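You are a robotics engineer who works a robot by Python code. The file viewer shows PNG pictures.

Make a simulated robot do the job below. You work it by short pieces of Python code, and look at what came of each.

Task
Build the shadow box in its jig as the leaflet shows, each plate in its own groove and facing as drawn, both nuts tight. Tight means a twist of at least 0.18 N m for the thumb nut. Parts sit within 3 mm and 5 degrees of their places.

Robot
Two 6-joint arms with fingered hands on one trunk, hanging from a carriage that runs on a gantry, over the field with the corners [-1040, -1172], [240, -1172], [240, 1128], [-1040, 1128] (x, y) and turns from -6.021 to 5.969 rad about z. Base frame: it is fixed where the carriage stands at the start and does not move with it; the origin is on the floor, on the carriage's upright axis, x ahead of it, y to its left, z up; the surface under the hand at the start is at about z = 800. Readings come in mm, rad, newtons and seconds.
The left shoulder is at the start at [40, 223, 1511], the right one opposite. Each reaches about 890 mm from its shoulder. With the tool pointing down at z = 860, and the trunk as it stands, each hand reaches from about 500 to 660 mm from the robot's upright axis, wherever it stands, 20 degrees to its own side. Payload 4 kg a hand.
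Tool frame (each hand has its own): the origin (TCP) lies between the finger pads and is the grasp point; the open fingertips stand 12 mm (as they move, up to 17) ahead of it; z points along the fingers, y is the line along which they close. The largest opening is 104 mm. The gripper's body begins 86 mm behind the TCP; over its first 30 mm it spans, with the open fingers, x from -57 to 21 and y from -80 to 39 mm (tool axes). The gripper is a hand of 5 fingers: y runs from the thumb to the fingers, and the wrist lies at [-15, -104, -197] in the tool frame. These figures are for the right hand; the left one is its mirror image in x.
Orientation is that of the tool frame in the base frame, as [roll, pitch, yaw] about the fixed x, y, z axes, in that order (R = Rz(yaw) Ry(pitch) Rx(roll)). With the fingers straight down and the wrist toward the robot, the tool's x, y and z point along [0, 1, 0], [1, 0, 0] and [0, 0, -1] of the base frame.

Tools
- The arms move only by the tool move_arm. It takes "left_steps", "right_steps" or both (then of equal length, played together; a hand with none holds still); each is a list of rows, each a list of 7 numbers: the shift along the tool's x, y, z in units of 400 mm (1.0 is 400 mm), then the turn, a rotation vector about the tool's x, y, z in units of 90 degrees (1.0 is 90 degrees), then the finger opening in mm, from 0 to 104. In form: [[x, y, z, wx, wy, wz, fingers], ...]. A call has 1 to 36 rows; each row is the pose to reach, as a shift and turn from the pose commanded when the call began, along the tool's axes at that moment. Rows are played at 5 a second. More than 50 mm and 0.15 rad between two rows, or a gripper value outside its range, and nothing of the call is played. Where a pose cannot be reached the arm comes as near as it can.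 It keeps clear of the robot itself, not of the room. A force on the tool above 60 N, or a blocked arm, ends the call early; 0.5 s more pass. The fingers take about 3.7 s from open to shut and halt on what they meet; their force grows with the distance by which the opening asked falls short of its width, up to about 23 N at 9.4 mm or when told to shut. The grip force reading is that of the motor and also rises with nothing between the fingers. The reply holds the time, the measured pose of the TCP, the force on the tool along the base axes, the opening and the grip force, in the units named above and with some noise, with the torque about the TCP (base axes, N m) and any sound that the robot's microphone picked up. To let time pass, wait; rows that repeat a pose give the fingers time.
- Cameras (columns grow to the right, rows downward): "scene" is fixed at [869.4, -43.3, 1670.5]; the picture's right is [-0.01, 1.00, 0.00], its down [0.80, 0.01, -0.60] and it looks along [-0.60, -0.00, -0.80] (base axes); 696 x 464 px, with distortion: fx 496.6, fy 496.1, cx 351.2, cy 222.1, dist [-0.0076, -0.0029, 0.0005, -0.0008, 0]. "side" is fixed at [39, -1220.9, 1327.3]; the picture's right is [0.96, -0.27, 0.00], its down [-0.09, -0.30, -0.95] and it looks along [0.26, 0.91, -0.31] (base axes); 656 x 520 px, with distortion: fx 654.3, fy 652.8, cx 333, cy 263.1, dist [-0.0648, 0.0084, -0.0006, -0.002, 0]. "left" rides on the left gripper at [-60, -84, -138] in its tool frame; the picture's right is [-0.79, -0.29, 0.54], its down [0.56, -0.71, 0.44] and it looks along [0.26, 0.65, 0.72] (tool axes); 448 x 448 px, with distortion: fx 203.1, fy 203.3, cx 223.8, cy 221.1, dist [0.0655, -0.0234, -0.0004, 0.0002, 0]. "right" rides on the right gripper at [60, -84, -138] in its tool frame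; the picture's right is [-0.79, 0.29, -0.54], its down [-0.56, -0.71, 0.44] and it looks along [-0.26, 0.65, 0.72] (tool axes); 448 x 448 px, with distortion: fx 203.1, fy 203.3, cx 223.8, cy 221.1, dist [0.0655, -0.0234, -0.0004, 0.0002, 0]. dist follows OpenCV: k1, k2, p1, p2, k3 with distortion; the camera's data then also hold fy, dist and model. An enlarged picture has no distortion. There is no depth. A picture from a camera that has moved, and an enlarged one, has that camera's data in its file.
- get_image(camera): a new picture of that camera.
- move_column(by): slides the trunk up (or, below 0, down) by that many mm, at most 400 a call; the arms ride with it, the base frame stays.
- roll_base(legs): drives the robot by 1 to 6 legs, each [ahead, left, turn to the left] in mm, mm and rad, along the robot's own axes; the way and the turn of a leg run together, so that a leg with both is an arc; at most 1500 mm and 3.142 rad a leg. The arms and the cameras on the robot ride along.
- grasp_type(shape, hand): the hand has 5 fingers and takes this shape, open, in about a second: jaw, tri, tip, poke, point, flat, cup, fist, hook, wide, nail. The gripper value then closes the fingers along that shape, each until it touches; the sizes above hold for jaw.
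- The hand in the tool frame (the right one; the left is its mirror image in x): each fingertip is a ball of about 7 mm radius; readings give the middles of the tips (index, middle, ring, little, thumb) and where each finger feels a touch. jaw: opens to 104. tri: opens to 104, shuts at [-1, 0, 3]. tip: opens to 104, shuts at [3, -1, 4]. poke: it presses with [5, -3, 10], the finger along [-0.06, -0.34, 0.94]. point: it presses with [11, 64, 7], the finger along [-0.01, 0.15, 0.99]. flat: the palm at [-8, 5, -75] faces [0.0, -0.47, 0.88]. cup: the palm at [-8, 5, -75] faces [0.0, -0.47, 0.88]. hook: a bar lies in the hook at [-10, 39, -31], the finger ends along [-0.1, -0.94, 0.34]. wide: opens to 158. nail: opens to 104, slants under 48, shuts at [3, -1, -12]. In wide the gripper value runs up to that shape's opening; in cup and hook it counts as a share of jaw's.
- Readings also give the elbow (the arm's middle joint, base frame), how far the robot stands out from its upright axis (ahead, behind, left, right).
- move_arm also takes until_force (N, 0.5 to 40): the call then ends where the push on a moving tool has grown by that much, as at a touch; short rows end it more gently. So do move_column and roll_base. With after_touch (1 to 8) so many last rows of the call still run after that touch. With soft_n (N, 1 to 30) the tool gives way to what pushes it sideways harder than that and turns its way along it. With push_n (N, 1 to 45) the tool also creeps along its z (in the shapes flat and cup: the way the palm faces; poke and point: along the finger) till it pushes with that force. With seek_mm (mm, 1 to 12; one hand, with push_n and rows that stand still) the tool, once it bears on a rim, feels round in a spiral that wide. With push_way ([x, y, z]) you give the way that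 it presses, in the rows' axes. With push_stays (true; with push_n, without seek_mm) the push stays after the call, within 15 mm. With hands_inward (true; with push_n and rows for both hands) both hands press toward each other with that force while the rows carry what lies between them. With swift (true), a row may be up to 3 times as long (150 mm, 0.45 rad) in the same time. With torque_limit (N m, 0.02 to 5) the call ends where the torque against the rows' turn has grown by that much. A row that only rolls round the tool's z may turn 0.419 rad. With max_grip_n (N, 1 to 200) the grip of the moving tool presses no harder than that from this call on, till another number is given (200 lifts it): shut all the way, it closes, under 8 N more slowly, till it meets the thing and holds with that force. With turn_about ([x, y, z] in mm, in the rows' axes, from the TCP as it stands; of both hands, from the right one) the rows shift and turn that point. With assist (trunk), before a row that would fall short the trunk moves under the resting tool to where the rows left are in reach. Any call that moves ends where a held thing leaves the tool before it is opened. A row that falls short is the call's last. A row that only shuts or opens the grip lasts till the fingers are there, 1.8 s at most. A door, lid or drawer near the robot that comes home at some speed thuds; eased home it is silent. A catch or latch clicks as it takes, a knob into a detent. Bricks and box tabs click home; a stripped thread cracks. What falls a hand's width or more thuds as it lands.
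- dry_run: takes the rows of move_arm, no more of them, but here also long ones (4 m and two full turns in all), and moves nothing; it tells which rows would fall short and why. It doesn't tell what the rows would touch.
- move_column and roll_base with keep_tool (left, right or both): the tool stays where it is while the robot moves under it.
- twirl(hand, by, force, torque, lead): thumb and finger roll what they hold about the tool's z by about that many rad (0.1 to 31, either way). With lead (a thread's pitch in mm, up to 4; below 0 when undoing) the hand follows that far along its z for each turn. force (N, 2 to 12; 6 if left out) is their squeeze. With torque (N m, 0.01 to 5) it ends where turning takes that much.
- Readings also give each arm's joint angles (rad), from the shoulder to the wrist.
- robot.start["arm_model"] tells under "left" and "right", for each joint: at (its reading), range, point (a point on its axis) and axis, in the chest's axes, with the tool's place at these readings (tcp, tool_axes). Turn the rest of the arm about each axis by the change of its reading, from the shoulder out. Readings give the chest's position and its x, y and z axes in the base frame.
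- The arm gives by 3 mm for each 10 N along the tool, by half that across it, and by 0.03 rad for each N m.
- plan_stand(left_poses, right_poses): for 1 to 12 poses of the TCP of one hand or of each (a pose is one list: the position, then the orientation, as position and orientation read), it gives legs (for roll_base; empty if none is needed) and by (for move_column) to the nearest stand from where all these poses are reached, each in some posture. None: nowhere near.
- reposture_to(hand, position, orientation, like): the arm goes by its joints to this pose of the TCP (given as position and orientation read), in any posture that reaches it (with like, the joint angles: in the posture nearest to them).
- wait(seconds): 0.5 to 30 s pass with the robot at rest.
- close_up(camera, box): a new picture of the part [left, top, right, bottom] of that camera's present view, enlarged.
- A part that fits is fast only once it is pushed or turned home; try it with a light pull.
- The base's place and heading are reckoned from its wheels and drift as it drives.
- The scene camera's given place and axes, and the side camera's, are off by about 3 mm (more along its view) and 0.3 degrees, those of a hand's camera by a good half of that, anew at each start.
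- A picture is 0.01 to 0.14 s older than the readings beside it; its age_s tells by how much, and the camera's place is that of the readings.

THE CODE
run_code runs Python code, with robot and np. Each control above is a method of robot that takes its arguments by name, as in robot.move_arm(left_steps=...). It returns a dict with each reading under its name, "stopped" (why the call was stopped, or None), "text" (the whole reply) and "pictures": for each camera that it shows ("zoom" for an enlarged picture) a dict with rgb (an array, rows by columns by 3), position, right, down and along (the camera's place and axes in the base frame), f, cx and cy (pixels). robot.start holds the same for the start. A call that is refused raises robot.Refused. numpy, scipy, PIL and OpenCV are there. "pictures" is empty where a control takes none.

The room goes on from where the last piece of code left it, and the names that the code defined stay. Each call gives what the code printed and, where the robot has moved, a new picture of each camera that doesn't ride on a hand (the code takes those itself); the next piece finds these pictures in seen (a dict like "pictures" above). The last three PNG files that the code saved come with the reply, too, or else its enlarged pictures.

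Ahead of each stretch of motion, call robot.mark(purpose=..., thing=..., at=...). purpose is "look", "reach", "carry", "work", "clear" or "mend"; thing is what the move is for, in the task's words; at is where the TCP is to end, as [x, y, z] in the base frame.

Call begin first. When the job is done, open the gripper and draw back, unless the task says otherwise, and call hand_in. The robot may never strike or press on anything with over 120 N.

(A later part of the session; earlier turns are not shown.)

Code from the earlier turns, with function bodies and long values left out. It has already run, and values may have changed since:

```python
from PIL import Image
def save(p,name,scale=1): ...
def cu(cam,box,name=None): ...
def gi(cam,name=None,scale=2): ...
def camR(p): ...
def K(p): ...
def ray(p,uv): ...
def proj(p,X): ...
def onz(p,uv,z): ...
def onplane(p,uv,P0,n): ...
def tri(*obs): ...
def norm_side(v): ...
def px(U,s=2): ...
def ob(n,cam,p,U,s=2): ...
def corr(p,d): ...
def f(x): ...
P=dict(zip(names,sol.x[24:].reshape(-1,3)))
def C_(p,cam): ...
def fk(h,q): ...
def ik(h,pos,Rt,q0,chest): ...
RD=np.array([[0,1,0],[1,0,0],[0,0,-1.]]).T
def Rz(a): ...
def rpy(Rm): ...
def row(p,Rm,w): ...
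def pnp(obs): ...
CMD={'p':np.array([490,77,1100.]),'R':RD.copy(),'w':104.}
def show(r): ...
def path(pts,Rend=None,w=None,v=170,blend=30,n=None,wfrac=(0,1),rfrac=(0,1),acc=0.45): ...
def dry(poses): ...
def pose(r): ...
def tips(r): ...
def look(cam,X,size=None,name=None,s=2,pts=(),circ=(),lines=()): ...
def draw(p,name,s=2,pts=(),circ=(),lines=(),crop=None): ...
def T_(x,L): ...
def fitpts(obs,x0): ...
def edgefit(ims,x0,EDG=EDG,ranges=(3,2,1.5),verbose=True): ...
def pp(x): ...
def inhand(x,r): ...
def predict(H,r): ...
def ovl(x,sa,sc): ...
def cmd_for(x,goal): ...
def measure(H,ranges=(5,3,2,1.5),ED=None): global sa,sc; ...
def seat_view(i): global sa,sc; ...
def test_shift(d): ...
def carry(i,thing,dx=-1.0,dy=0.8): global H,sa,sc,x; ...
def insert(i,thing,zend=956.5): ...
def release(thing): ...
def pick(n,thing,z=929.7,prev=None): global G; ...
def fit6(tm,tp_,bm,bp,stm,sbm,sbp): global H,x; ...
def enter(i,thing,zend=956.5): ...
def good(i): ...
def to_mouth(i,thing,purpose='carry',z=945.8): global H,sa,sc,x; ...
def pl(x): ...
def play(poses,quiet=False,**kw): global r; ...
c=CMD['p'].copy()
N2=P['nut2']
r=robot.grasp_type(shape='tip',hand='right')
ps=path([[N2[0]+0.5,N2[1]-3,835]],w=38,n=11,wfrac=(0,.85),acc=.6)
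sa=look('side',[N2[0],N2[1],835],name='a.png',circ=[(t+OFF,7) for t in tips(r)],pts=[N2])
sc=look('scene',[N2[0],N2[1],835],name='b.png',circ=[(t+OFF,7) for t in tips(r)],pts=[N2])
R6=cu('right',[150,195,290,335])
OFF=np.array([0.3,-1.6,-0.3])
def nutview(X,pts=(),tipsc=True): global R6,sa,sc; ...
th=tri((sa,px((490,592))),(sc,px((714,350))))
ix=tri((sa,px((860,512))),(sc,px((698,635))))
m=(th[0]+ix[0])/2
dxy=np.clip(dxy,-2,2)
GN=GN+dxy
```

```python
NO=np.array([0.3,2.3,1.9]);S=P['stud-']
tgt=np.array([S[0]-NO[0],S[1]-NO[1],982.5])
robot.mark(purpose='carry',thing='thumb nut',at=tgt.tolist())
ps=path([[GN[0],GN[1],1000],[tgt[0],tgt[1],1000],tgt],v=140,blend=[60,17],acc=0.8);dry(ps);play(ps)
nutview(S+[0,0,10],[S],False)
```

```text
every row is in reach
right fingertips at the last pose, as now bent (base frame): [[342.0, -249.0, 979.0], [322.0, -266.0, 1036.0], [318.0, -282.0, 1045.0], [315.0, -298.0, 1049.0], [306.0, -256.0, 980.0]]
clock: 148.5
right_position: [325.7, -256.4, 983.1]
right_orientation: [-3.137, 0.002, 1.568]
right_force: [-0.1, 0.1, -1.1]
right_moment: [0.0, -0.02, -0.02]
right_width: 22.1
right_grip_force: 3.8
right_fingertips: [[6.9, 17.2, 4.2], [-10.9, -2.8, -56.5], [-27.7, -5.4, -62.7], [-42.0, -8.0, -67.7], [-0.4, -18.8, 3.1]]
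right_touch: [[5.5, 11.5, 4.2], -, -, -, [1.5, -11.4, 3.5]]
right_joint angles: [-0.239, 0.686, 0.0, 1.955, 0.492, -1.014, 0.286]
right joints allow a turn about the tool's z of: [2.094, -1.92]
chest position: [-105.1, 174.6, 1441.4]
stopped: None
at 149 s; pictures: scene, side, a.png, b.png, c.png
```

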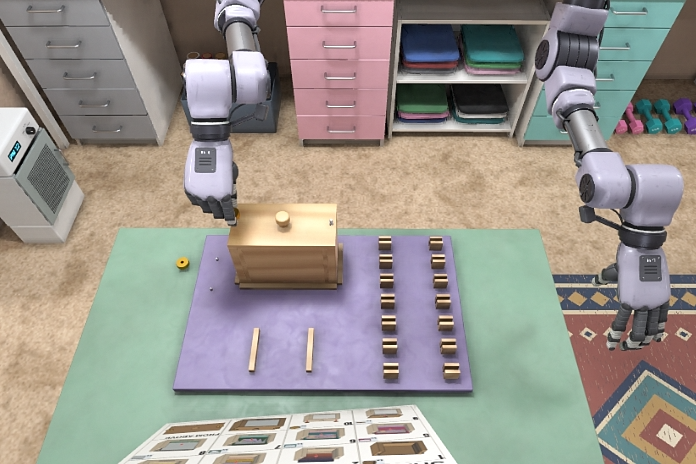

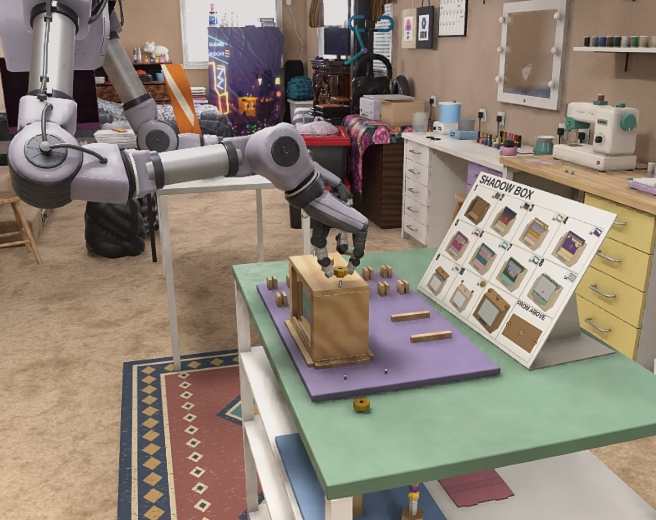

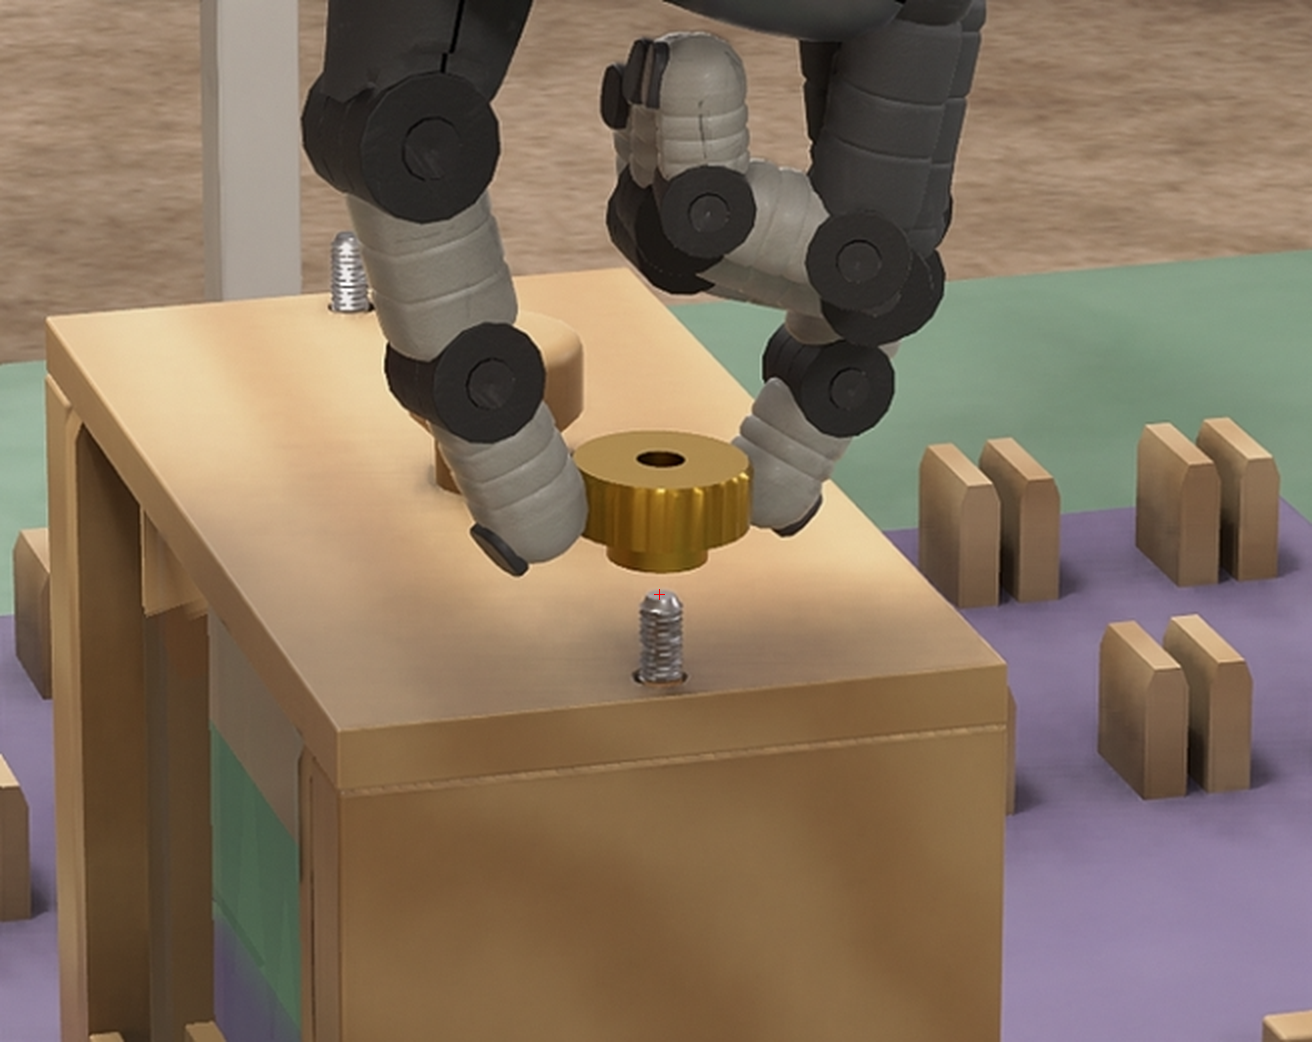

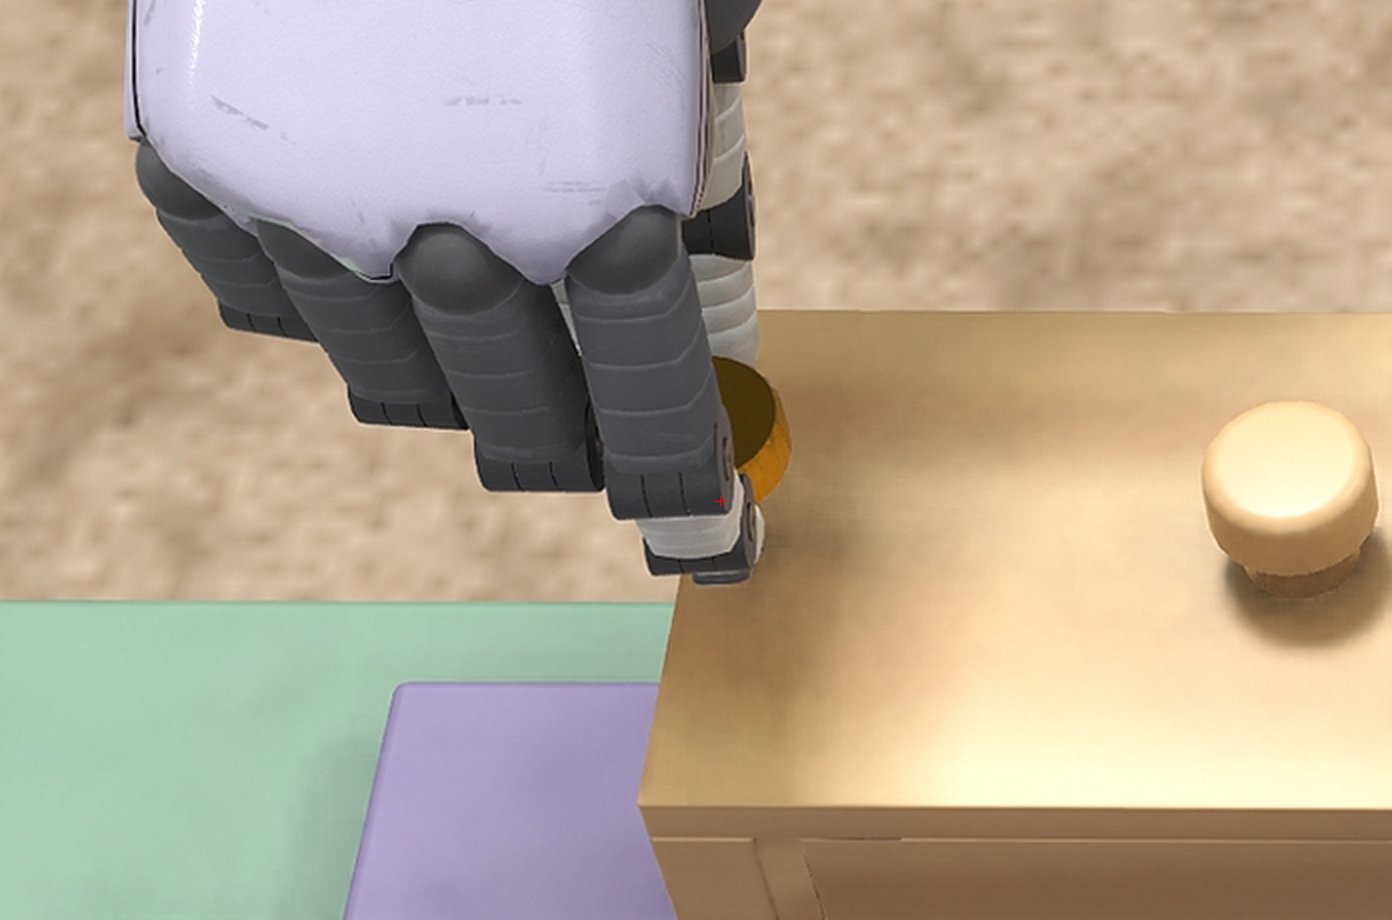

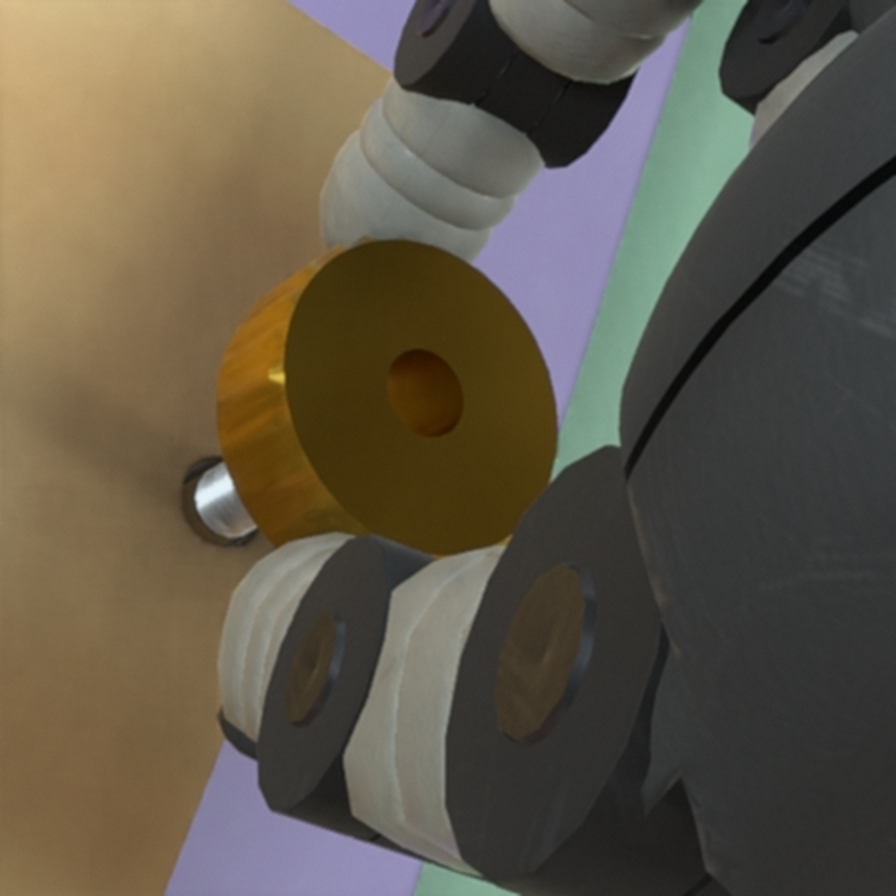

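```python
def align_cam(p,X,uv):
    q=dict(p);q['position']=np.array(p['position'])+OFF
    a=ray(q,uv);b=(np.array(X)-q['position']);b/=np.linalg.norm(b)
    return corr(q,np.r_[0,0,0,np.cross(a,b)])
def ring(C,rad,dz=0): 
    t=np.linspace(0,2*np.pi,49);return np.array(C)+np.c_[rad*np.cos(t),rad*np.sin(t),dz+0*t]
hc=align_cam(R6,[S[0],S[1]+.2,952.05],px((224,501)))
Nt,res=tri((sa,px((660.5,458.5))),(hc,px((425,392))));print(Nt,res,Nt-S)
def nut_ovl(Nt,S):
    ls=[ring(Nt,12.3),ring(Nt,3.4),ring(Nt,12.9,-9.5),ring(Nt,7,-14.3)]
    ims=[draw(sa,None,3,lines=ls,crop=(Nt+[0,0,-8],300,300)),draw(sc,None,3,lines=ls,crop=(Nt,300,300)),draw(hc,None,2,lines=ls+[ring([S[0],S[1]+.2,952.05],3.8)],crop=(Nt,300,300))]
    Image.fromarray(np.hstack([np.pad(i,((0,600-i.shape[0]),(0,0),(0,0))) for i in ims])).save('a.png')
nut_ovl(Nt,S)
```

```text
[ 325.46 -255.14  984.22] [0.01 0.01] [ 0.11 -0.23 19.75]
at 149 s; pictures: a.png
```

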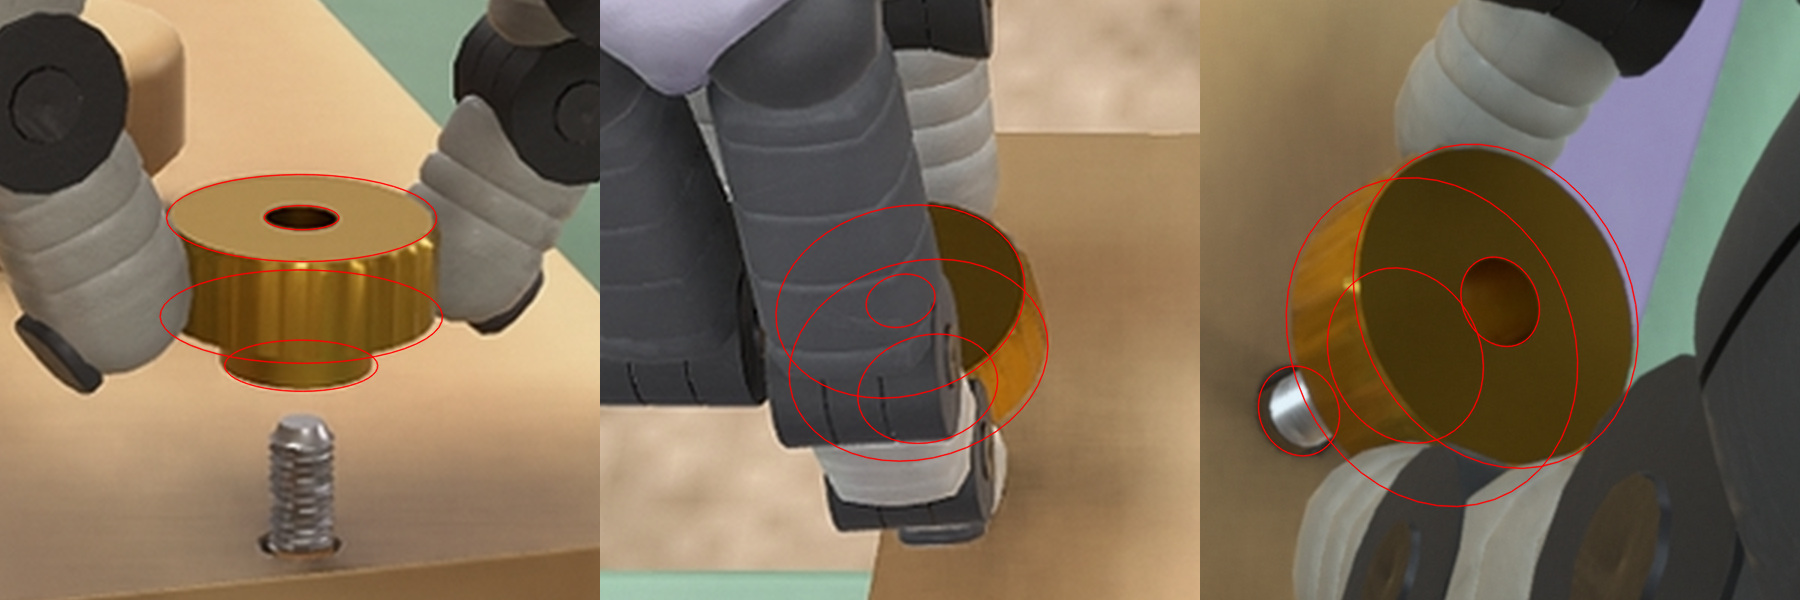

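```python
p1=CMD['p']+[0.1,0.25,0]
robot.mark(purpose='carry',thing='thumb nut',at=(p1+[0,0,-9]).tolist())
play([(p1+[0,0,-d],RD,0) for d in (2.5,5,6.5,8,9.5,11,12.5,14)],until_force=2.5)
nutview(S+[0,0,10],[S],False)
```

```text
clock: 150.4
right_position: [323.9, -255.6, 970.6]
right_orientation: [-3.137, 0.002, 1.568]
right_force: [-1.6, -0.8, 0.1]
right_moment: [0.02, -0.04, 0.0]
right_width: 22.3
right_grip_force: 4.0
right_fingertips: [[6.9, 17.2, 4.2], [-10.9, -2.8, -56.5], [-27.7, -5.4, -62.7], [-42.0, -8.0, -67.7], [-0.4, -18.8, 3.1]]
right_touch: [[5.3, 11.5, 4.3], -, -, -, [1.2, -12.9, 2.9]]
right_joint angles: [-0.229, 0.646, 0.0, 1.918, 0.476, -0.997, 0.25]
right joints allow a turn about the tool's z of: [2.094, -1.92]
chest position: [-105.2, 174.7, 1441.4]
stopped: None
at 150 s; pictures: scene, side, a.png, b.png, c.png
```

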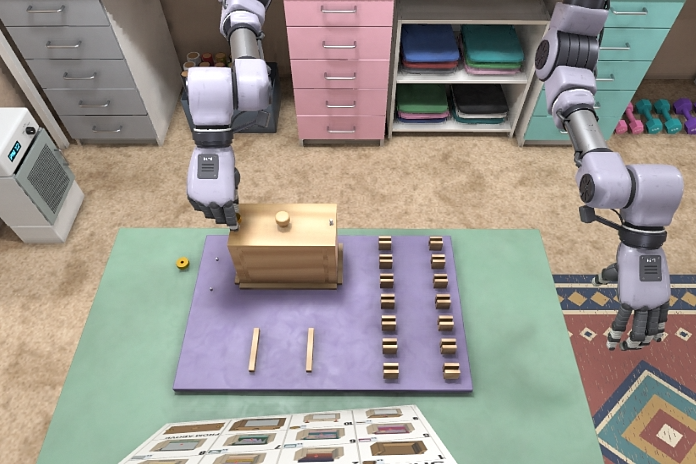

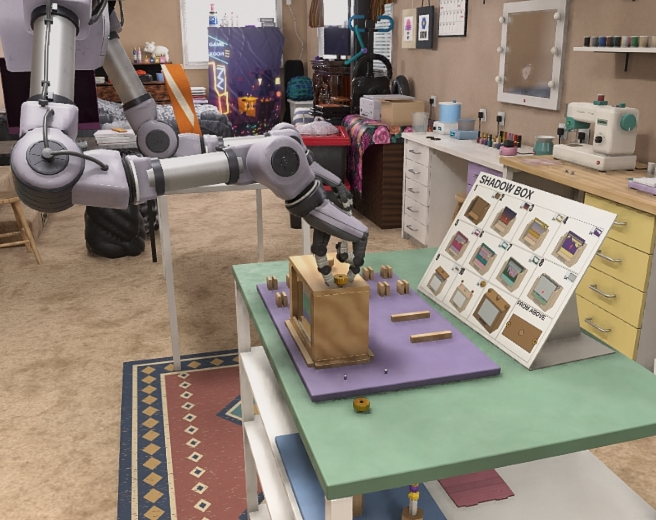

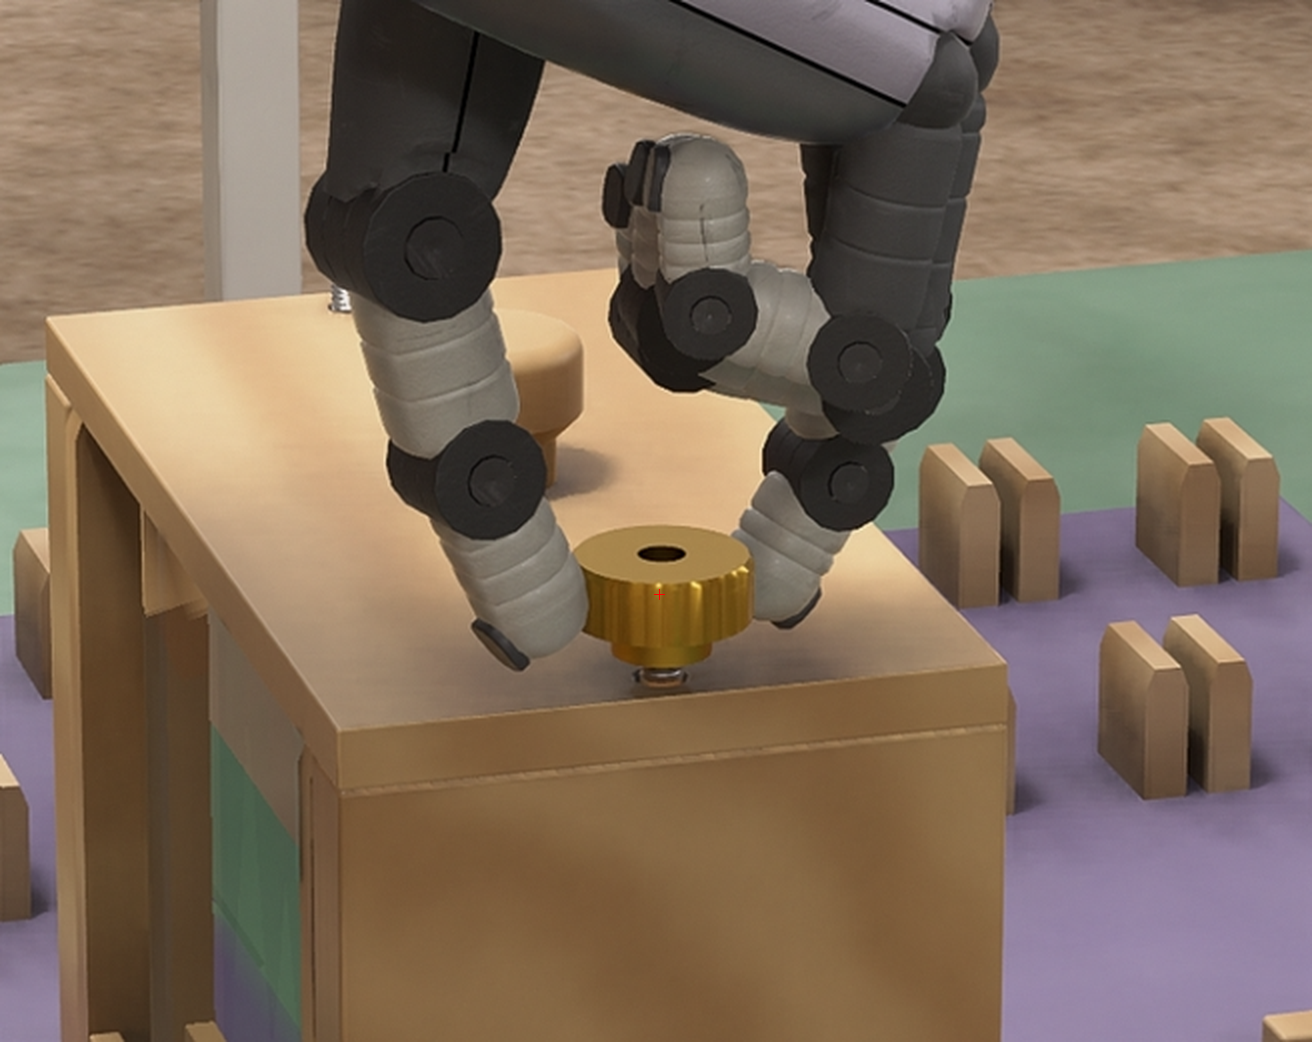

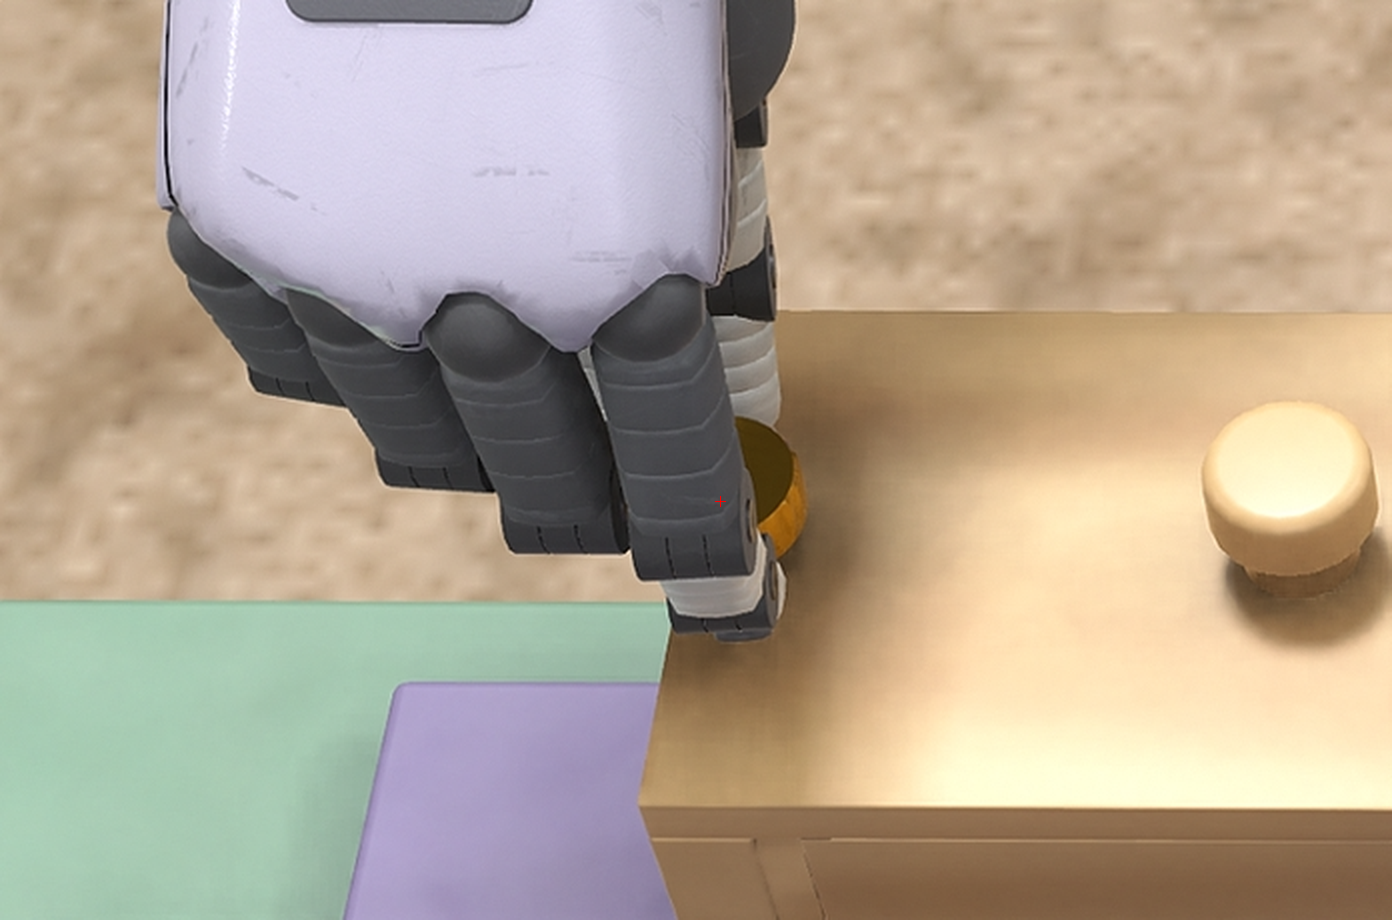

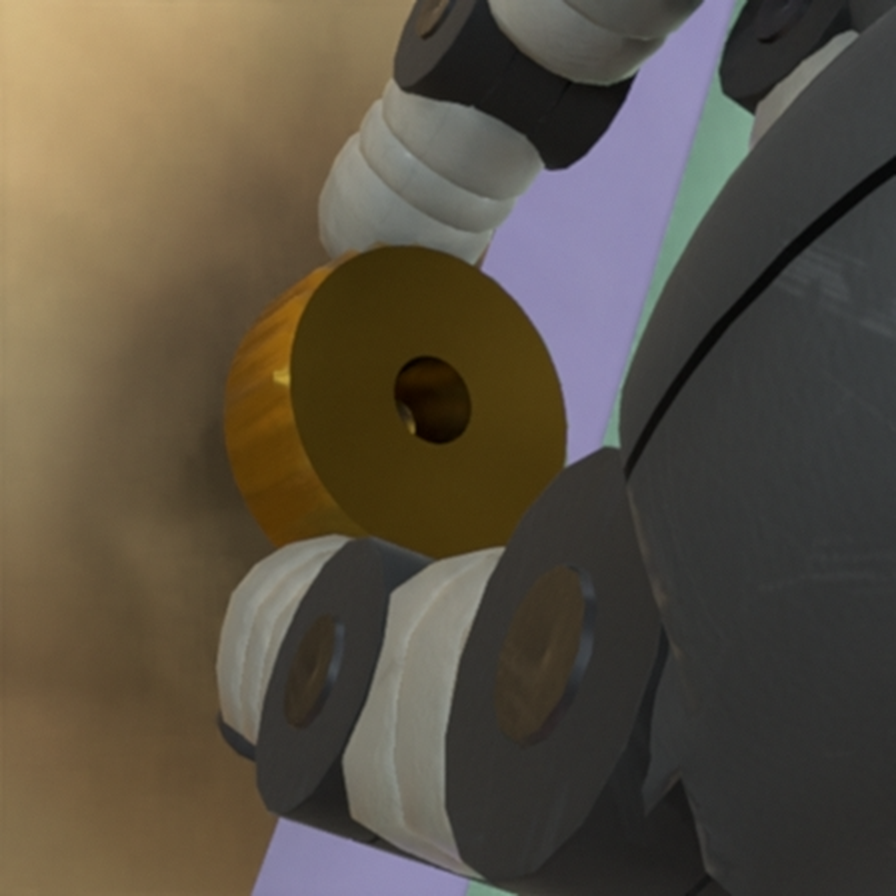

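```python
def nutz(uv,S):
    v=ray(sa,px(uv));o=sa['position'];n=np.array([v[0],v[1],0]);return onplane(sa,px(uv),S,n)
print(nutz((661.5,553.5),S),CMD['p'])
p1=CMD['p']+[-0.1,-0.5,0]
robot.mark(purpose='carry',thing='thumb nut',at=(p1+[0,0,-2]).tolist())
play([(p1+[0,0,-d],RD,0) for d in (0.8,1.6,2.4)],until_force=2)
nutview(S+[0,0,10],[S],False)
```

```text
[ 325.69 -255.01  970.39] [ 325.16 -256.97  968.5 ]
clock: 151.8
right_position: [324.1, -255.6, 970.1]
right_orientation: [-3.137, 0.002, 1.568]
right_force: [-0.4, 1.6, 2.8]
right_moment: [0.0, -0.01, -0.01]
right_width: 20.1
right_grip_force: 7.1
right_fingertips: [[6.7, 16.1, 4.5], [-9.9, -2.1, -58.4], [-26.4, -4.2, -65.4], [-42.8, -7.2, -70.4], [-0.2, -18.1, 2.5]]
right_touch: [[4.8, 11.5, 4.0], -, -, -, [1.2, -12.5, 3.4]]
right_joint angles: [-0.229, 0.646, 0.0, 1.916, 0.476, -0.995, 0.248]
right joints allow a turn about the tool's z of: [2.094, -1.92]
chest position: [-105.1, 174.7, 1441.4]
stopped in row 3 (right hand): the force on the tool changed by as much as was asked; the commanded pose now lies on the row's line, as far along as the tool got
stopped: stopped in row 3 (right hand): the force on the tool changed by as much as was asked; the commanded pose now lies on the row's line, as far along as the tool got
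at 152 s; pictures: scene, side, a.png, b.png, c.png
```

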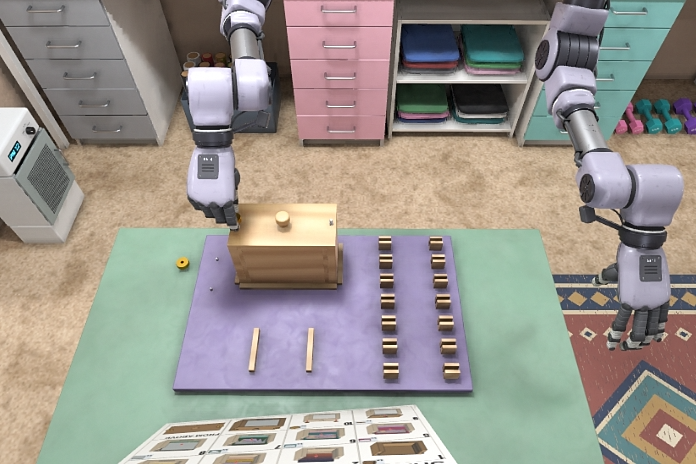

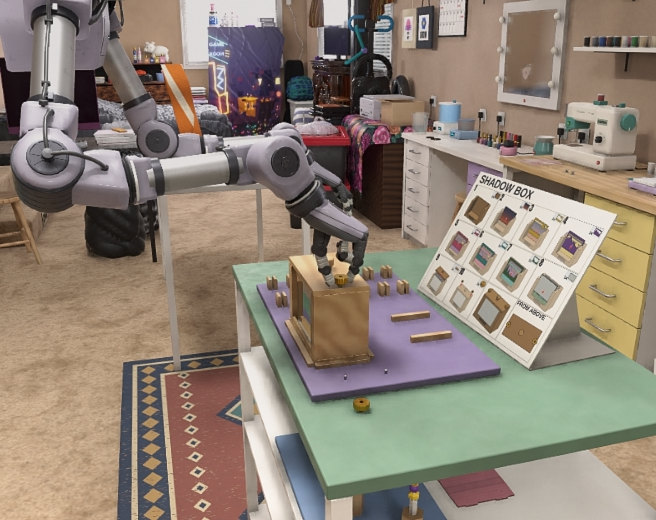

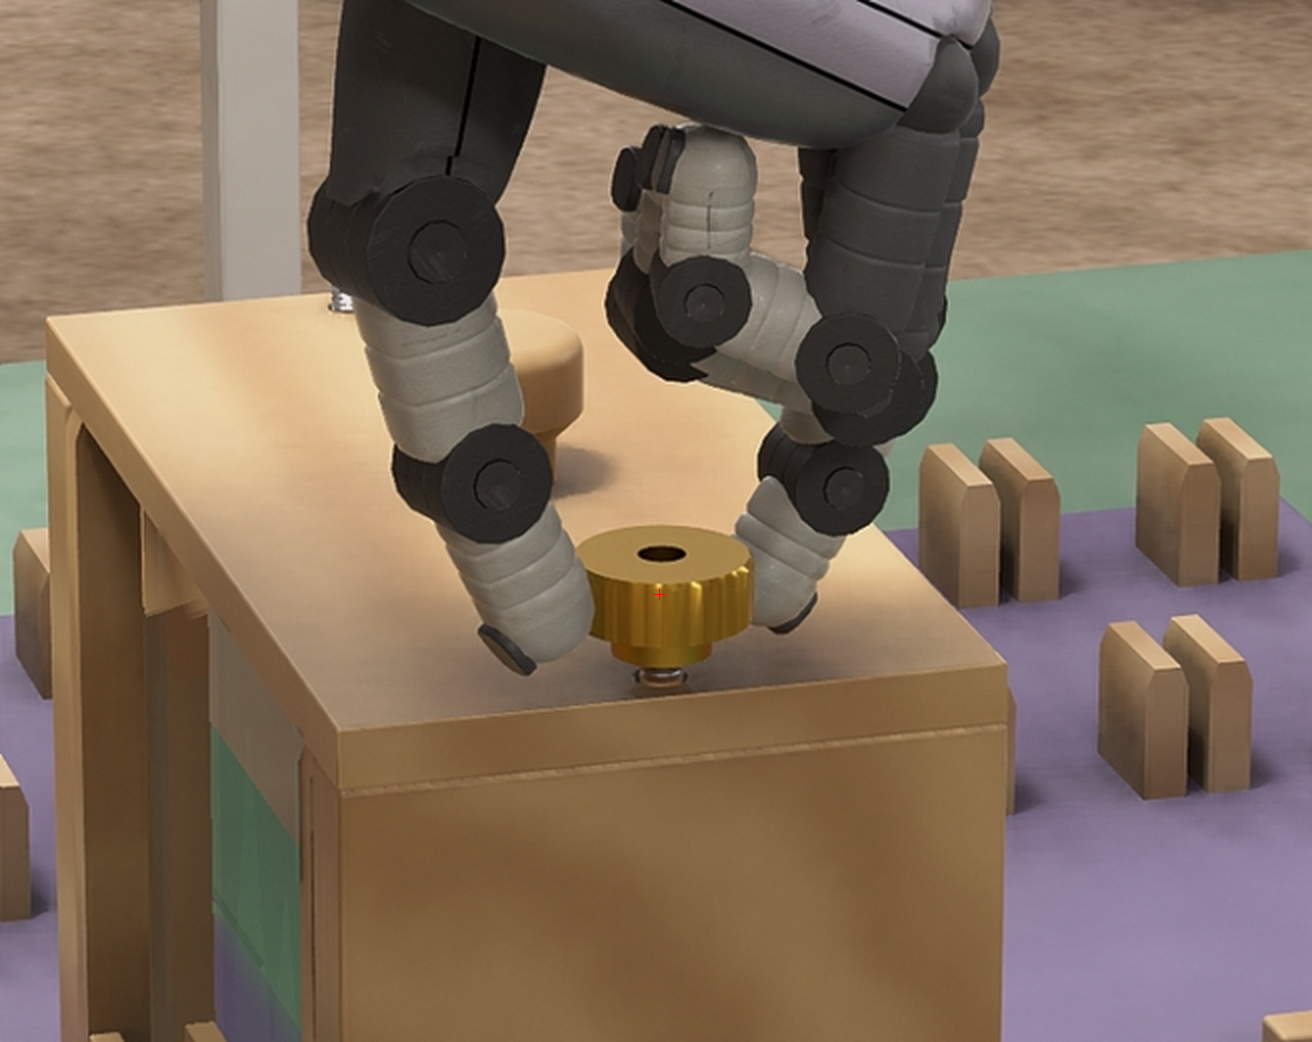

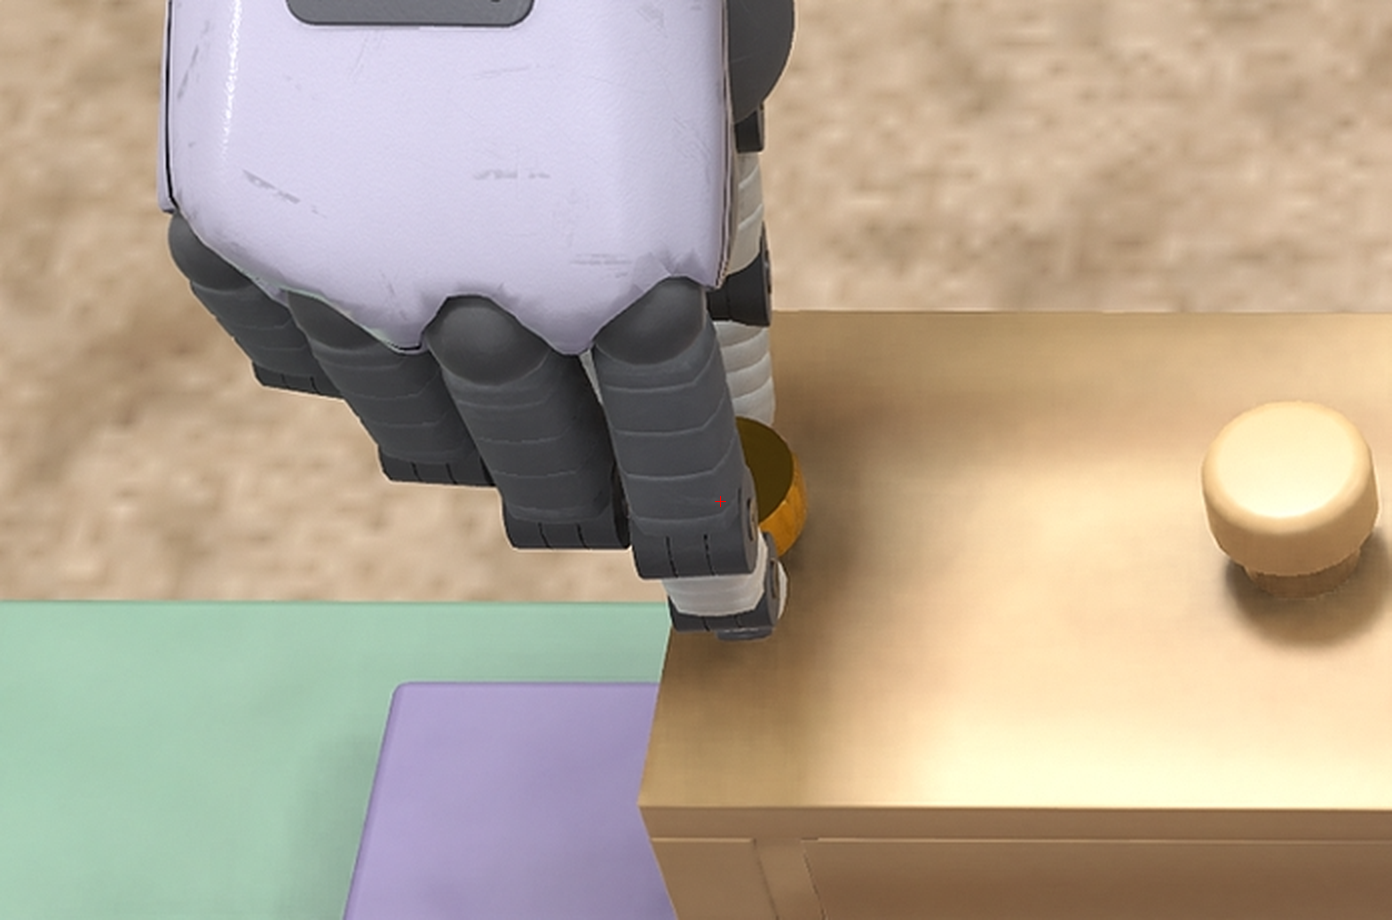

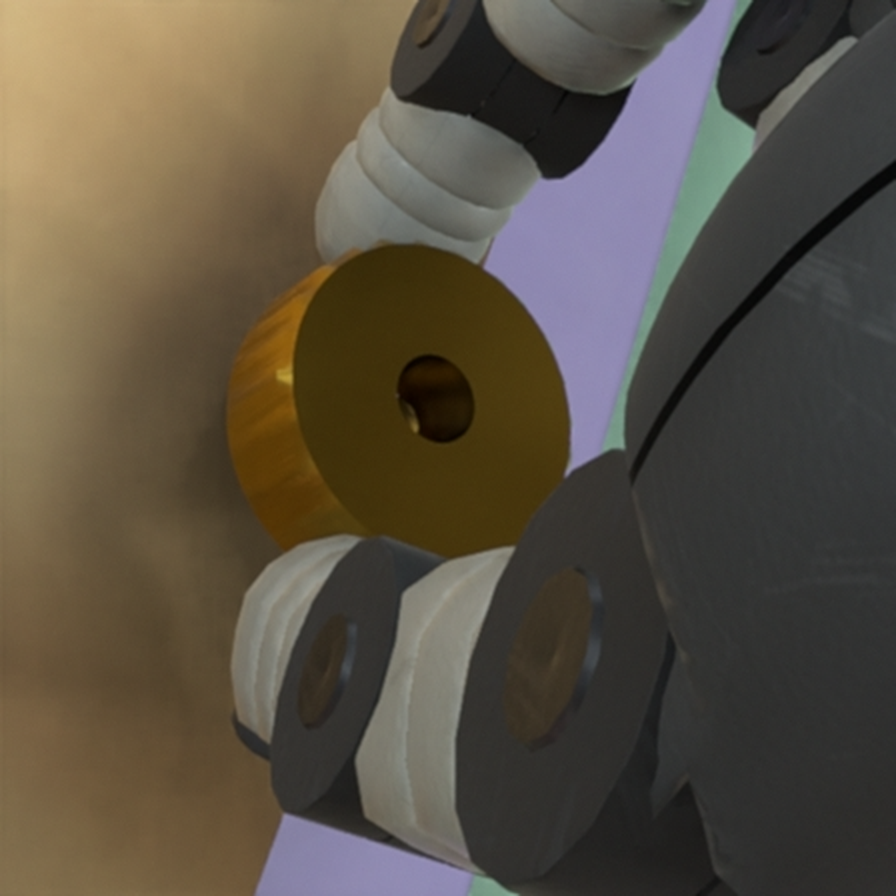

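```python
robot.mark(purpose='work',thing='thumb nut',at=[325,-257.4,964.5])
r=robot.twirl(hand='right',by=6.3,force=6,torque=0.25,lead=1.0);show(r)
nutview(S+[0,0,10],[S],False)
```

```text
clock: 177.7
right_position: [323.5, -254.8, 967.6]
right_orientation: [-3.135, -0.009, 1.544]
right_force: [0.6, -0.4, 0.6]
right_mean force: [0.01, 0.02, 0.02]
right_moment: [0.01, 0.0, 0.01]
right_width: 30.1
right_grip_force: 0.0
right_fingertips: [[7.9, 23.5, 4.5], [-10.6, -4.5, -47.9], [-26.0, -7.2, -55.5], [-42.0, -9.8, -61.8], [-0.3, -24.6, 2.5]]
right_joint angles: [-0.229, 0.634, 0.0, 1.918, 0.461, -1.002, 0.274]
chest position: [-105.0, 174.7, 1441.4]
fingers rolled: 6.301
strokes: 4
stopped: None
at 178 s; pictures: scene, side, a.png, b.png, c.png
```

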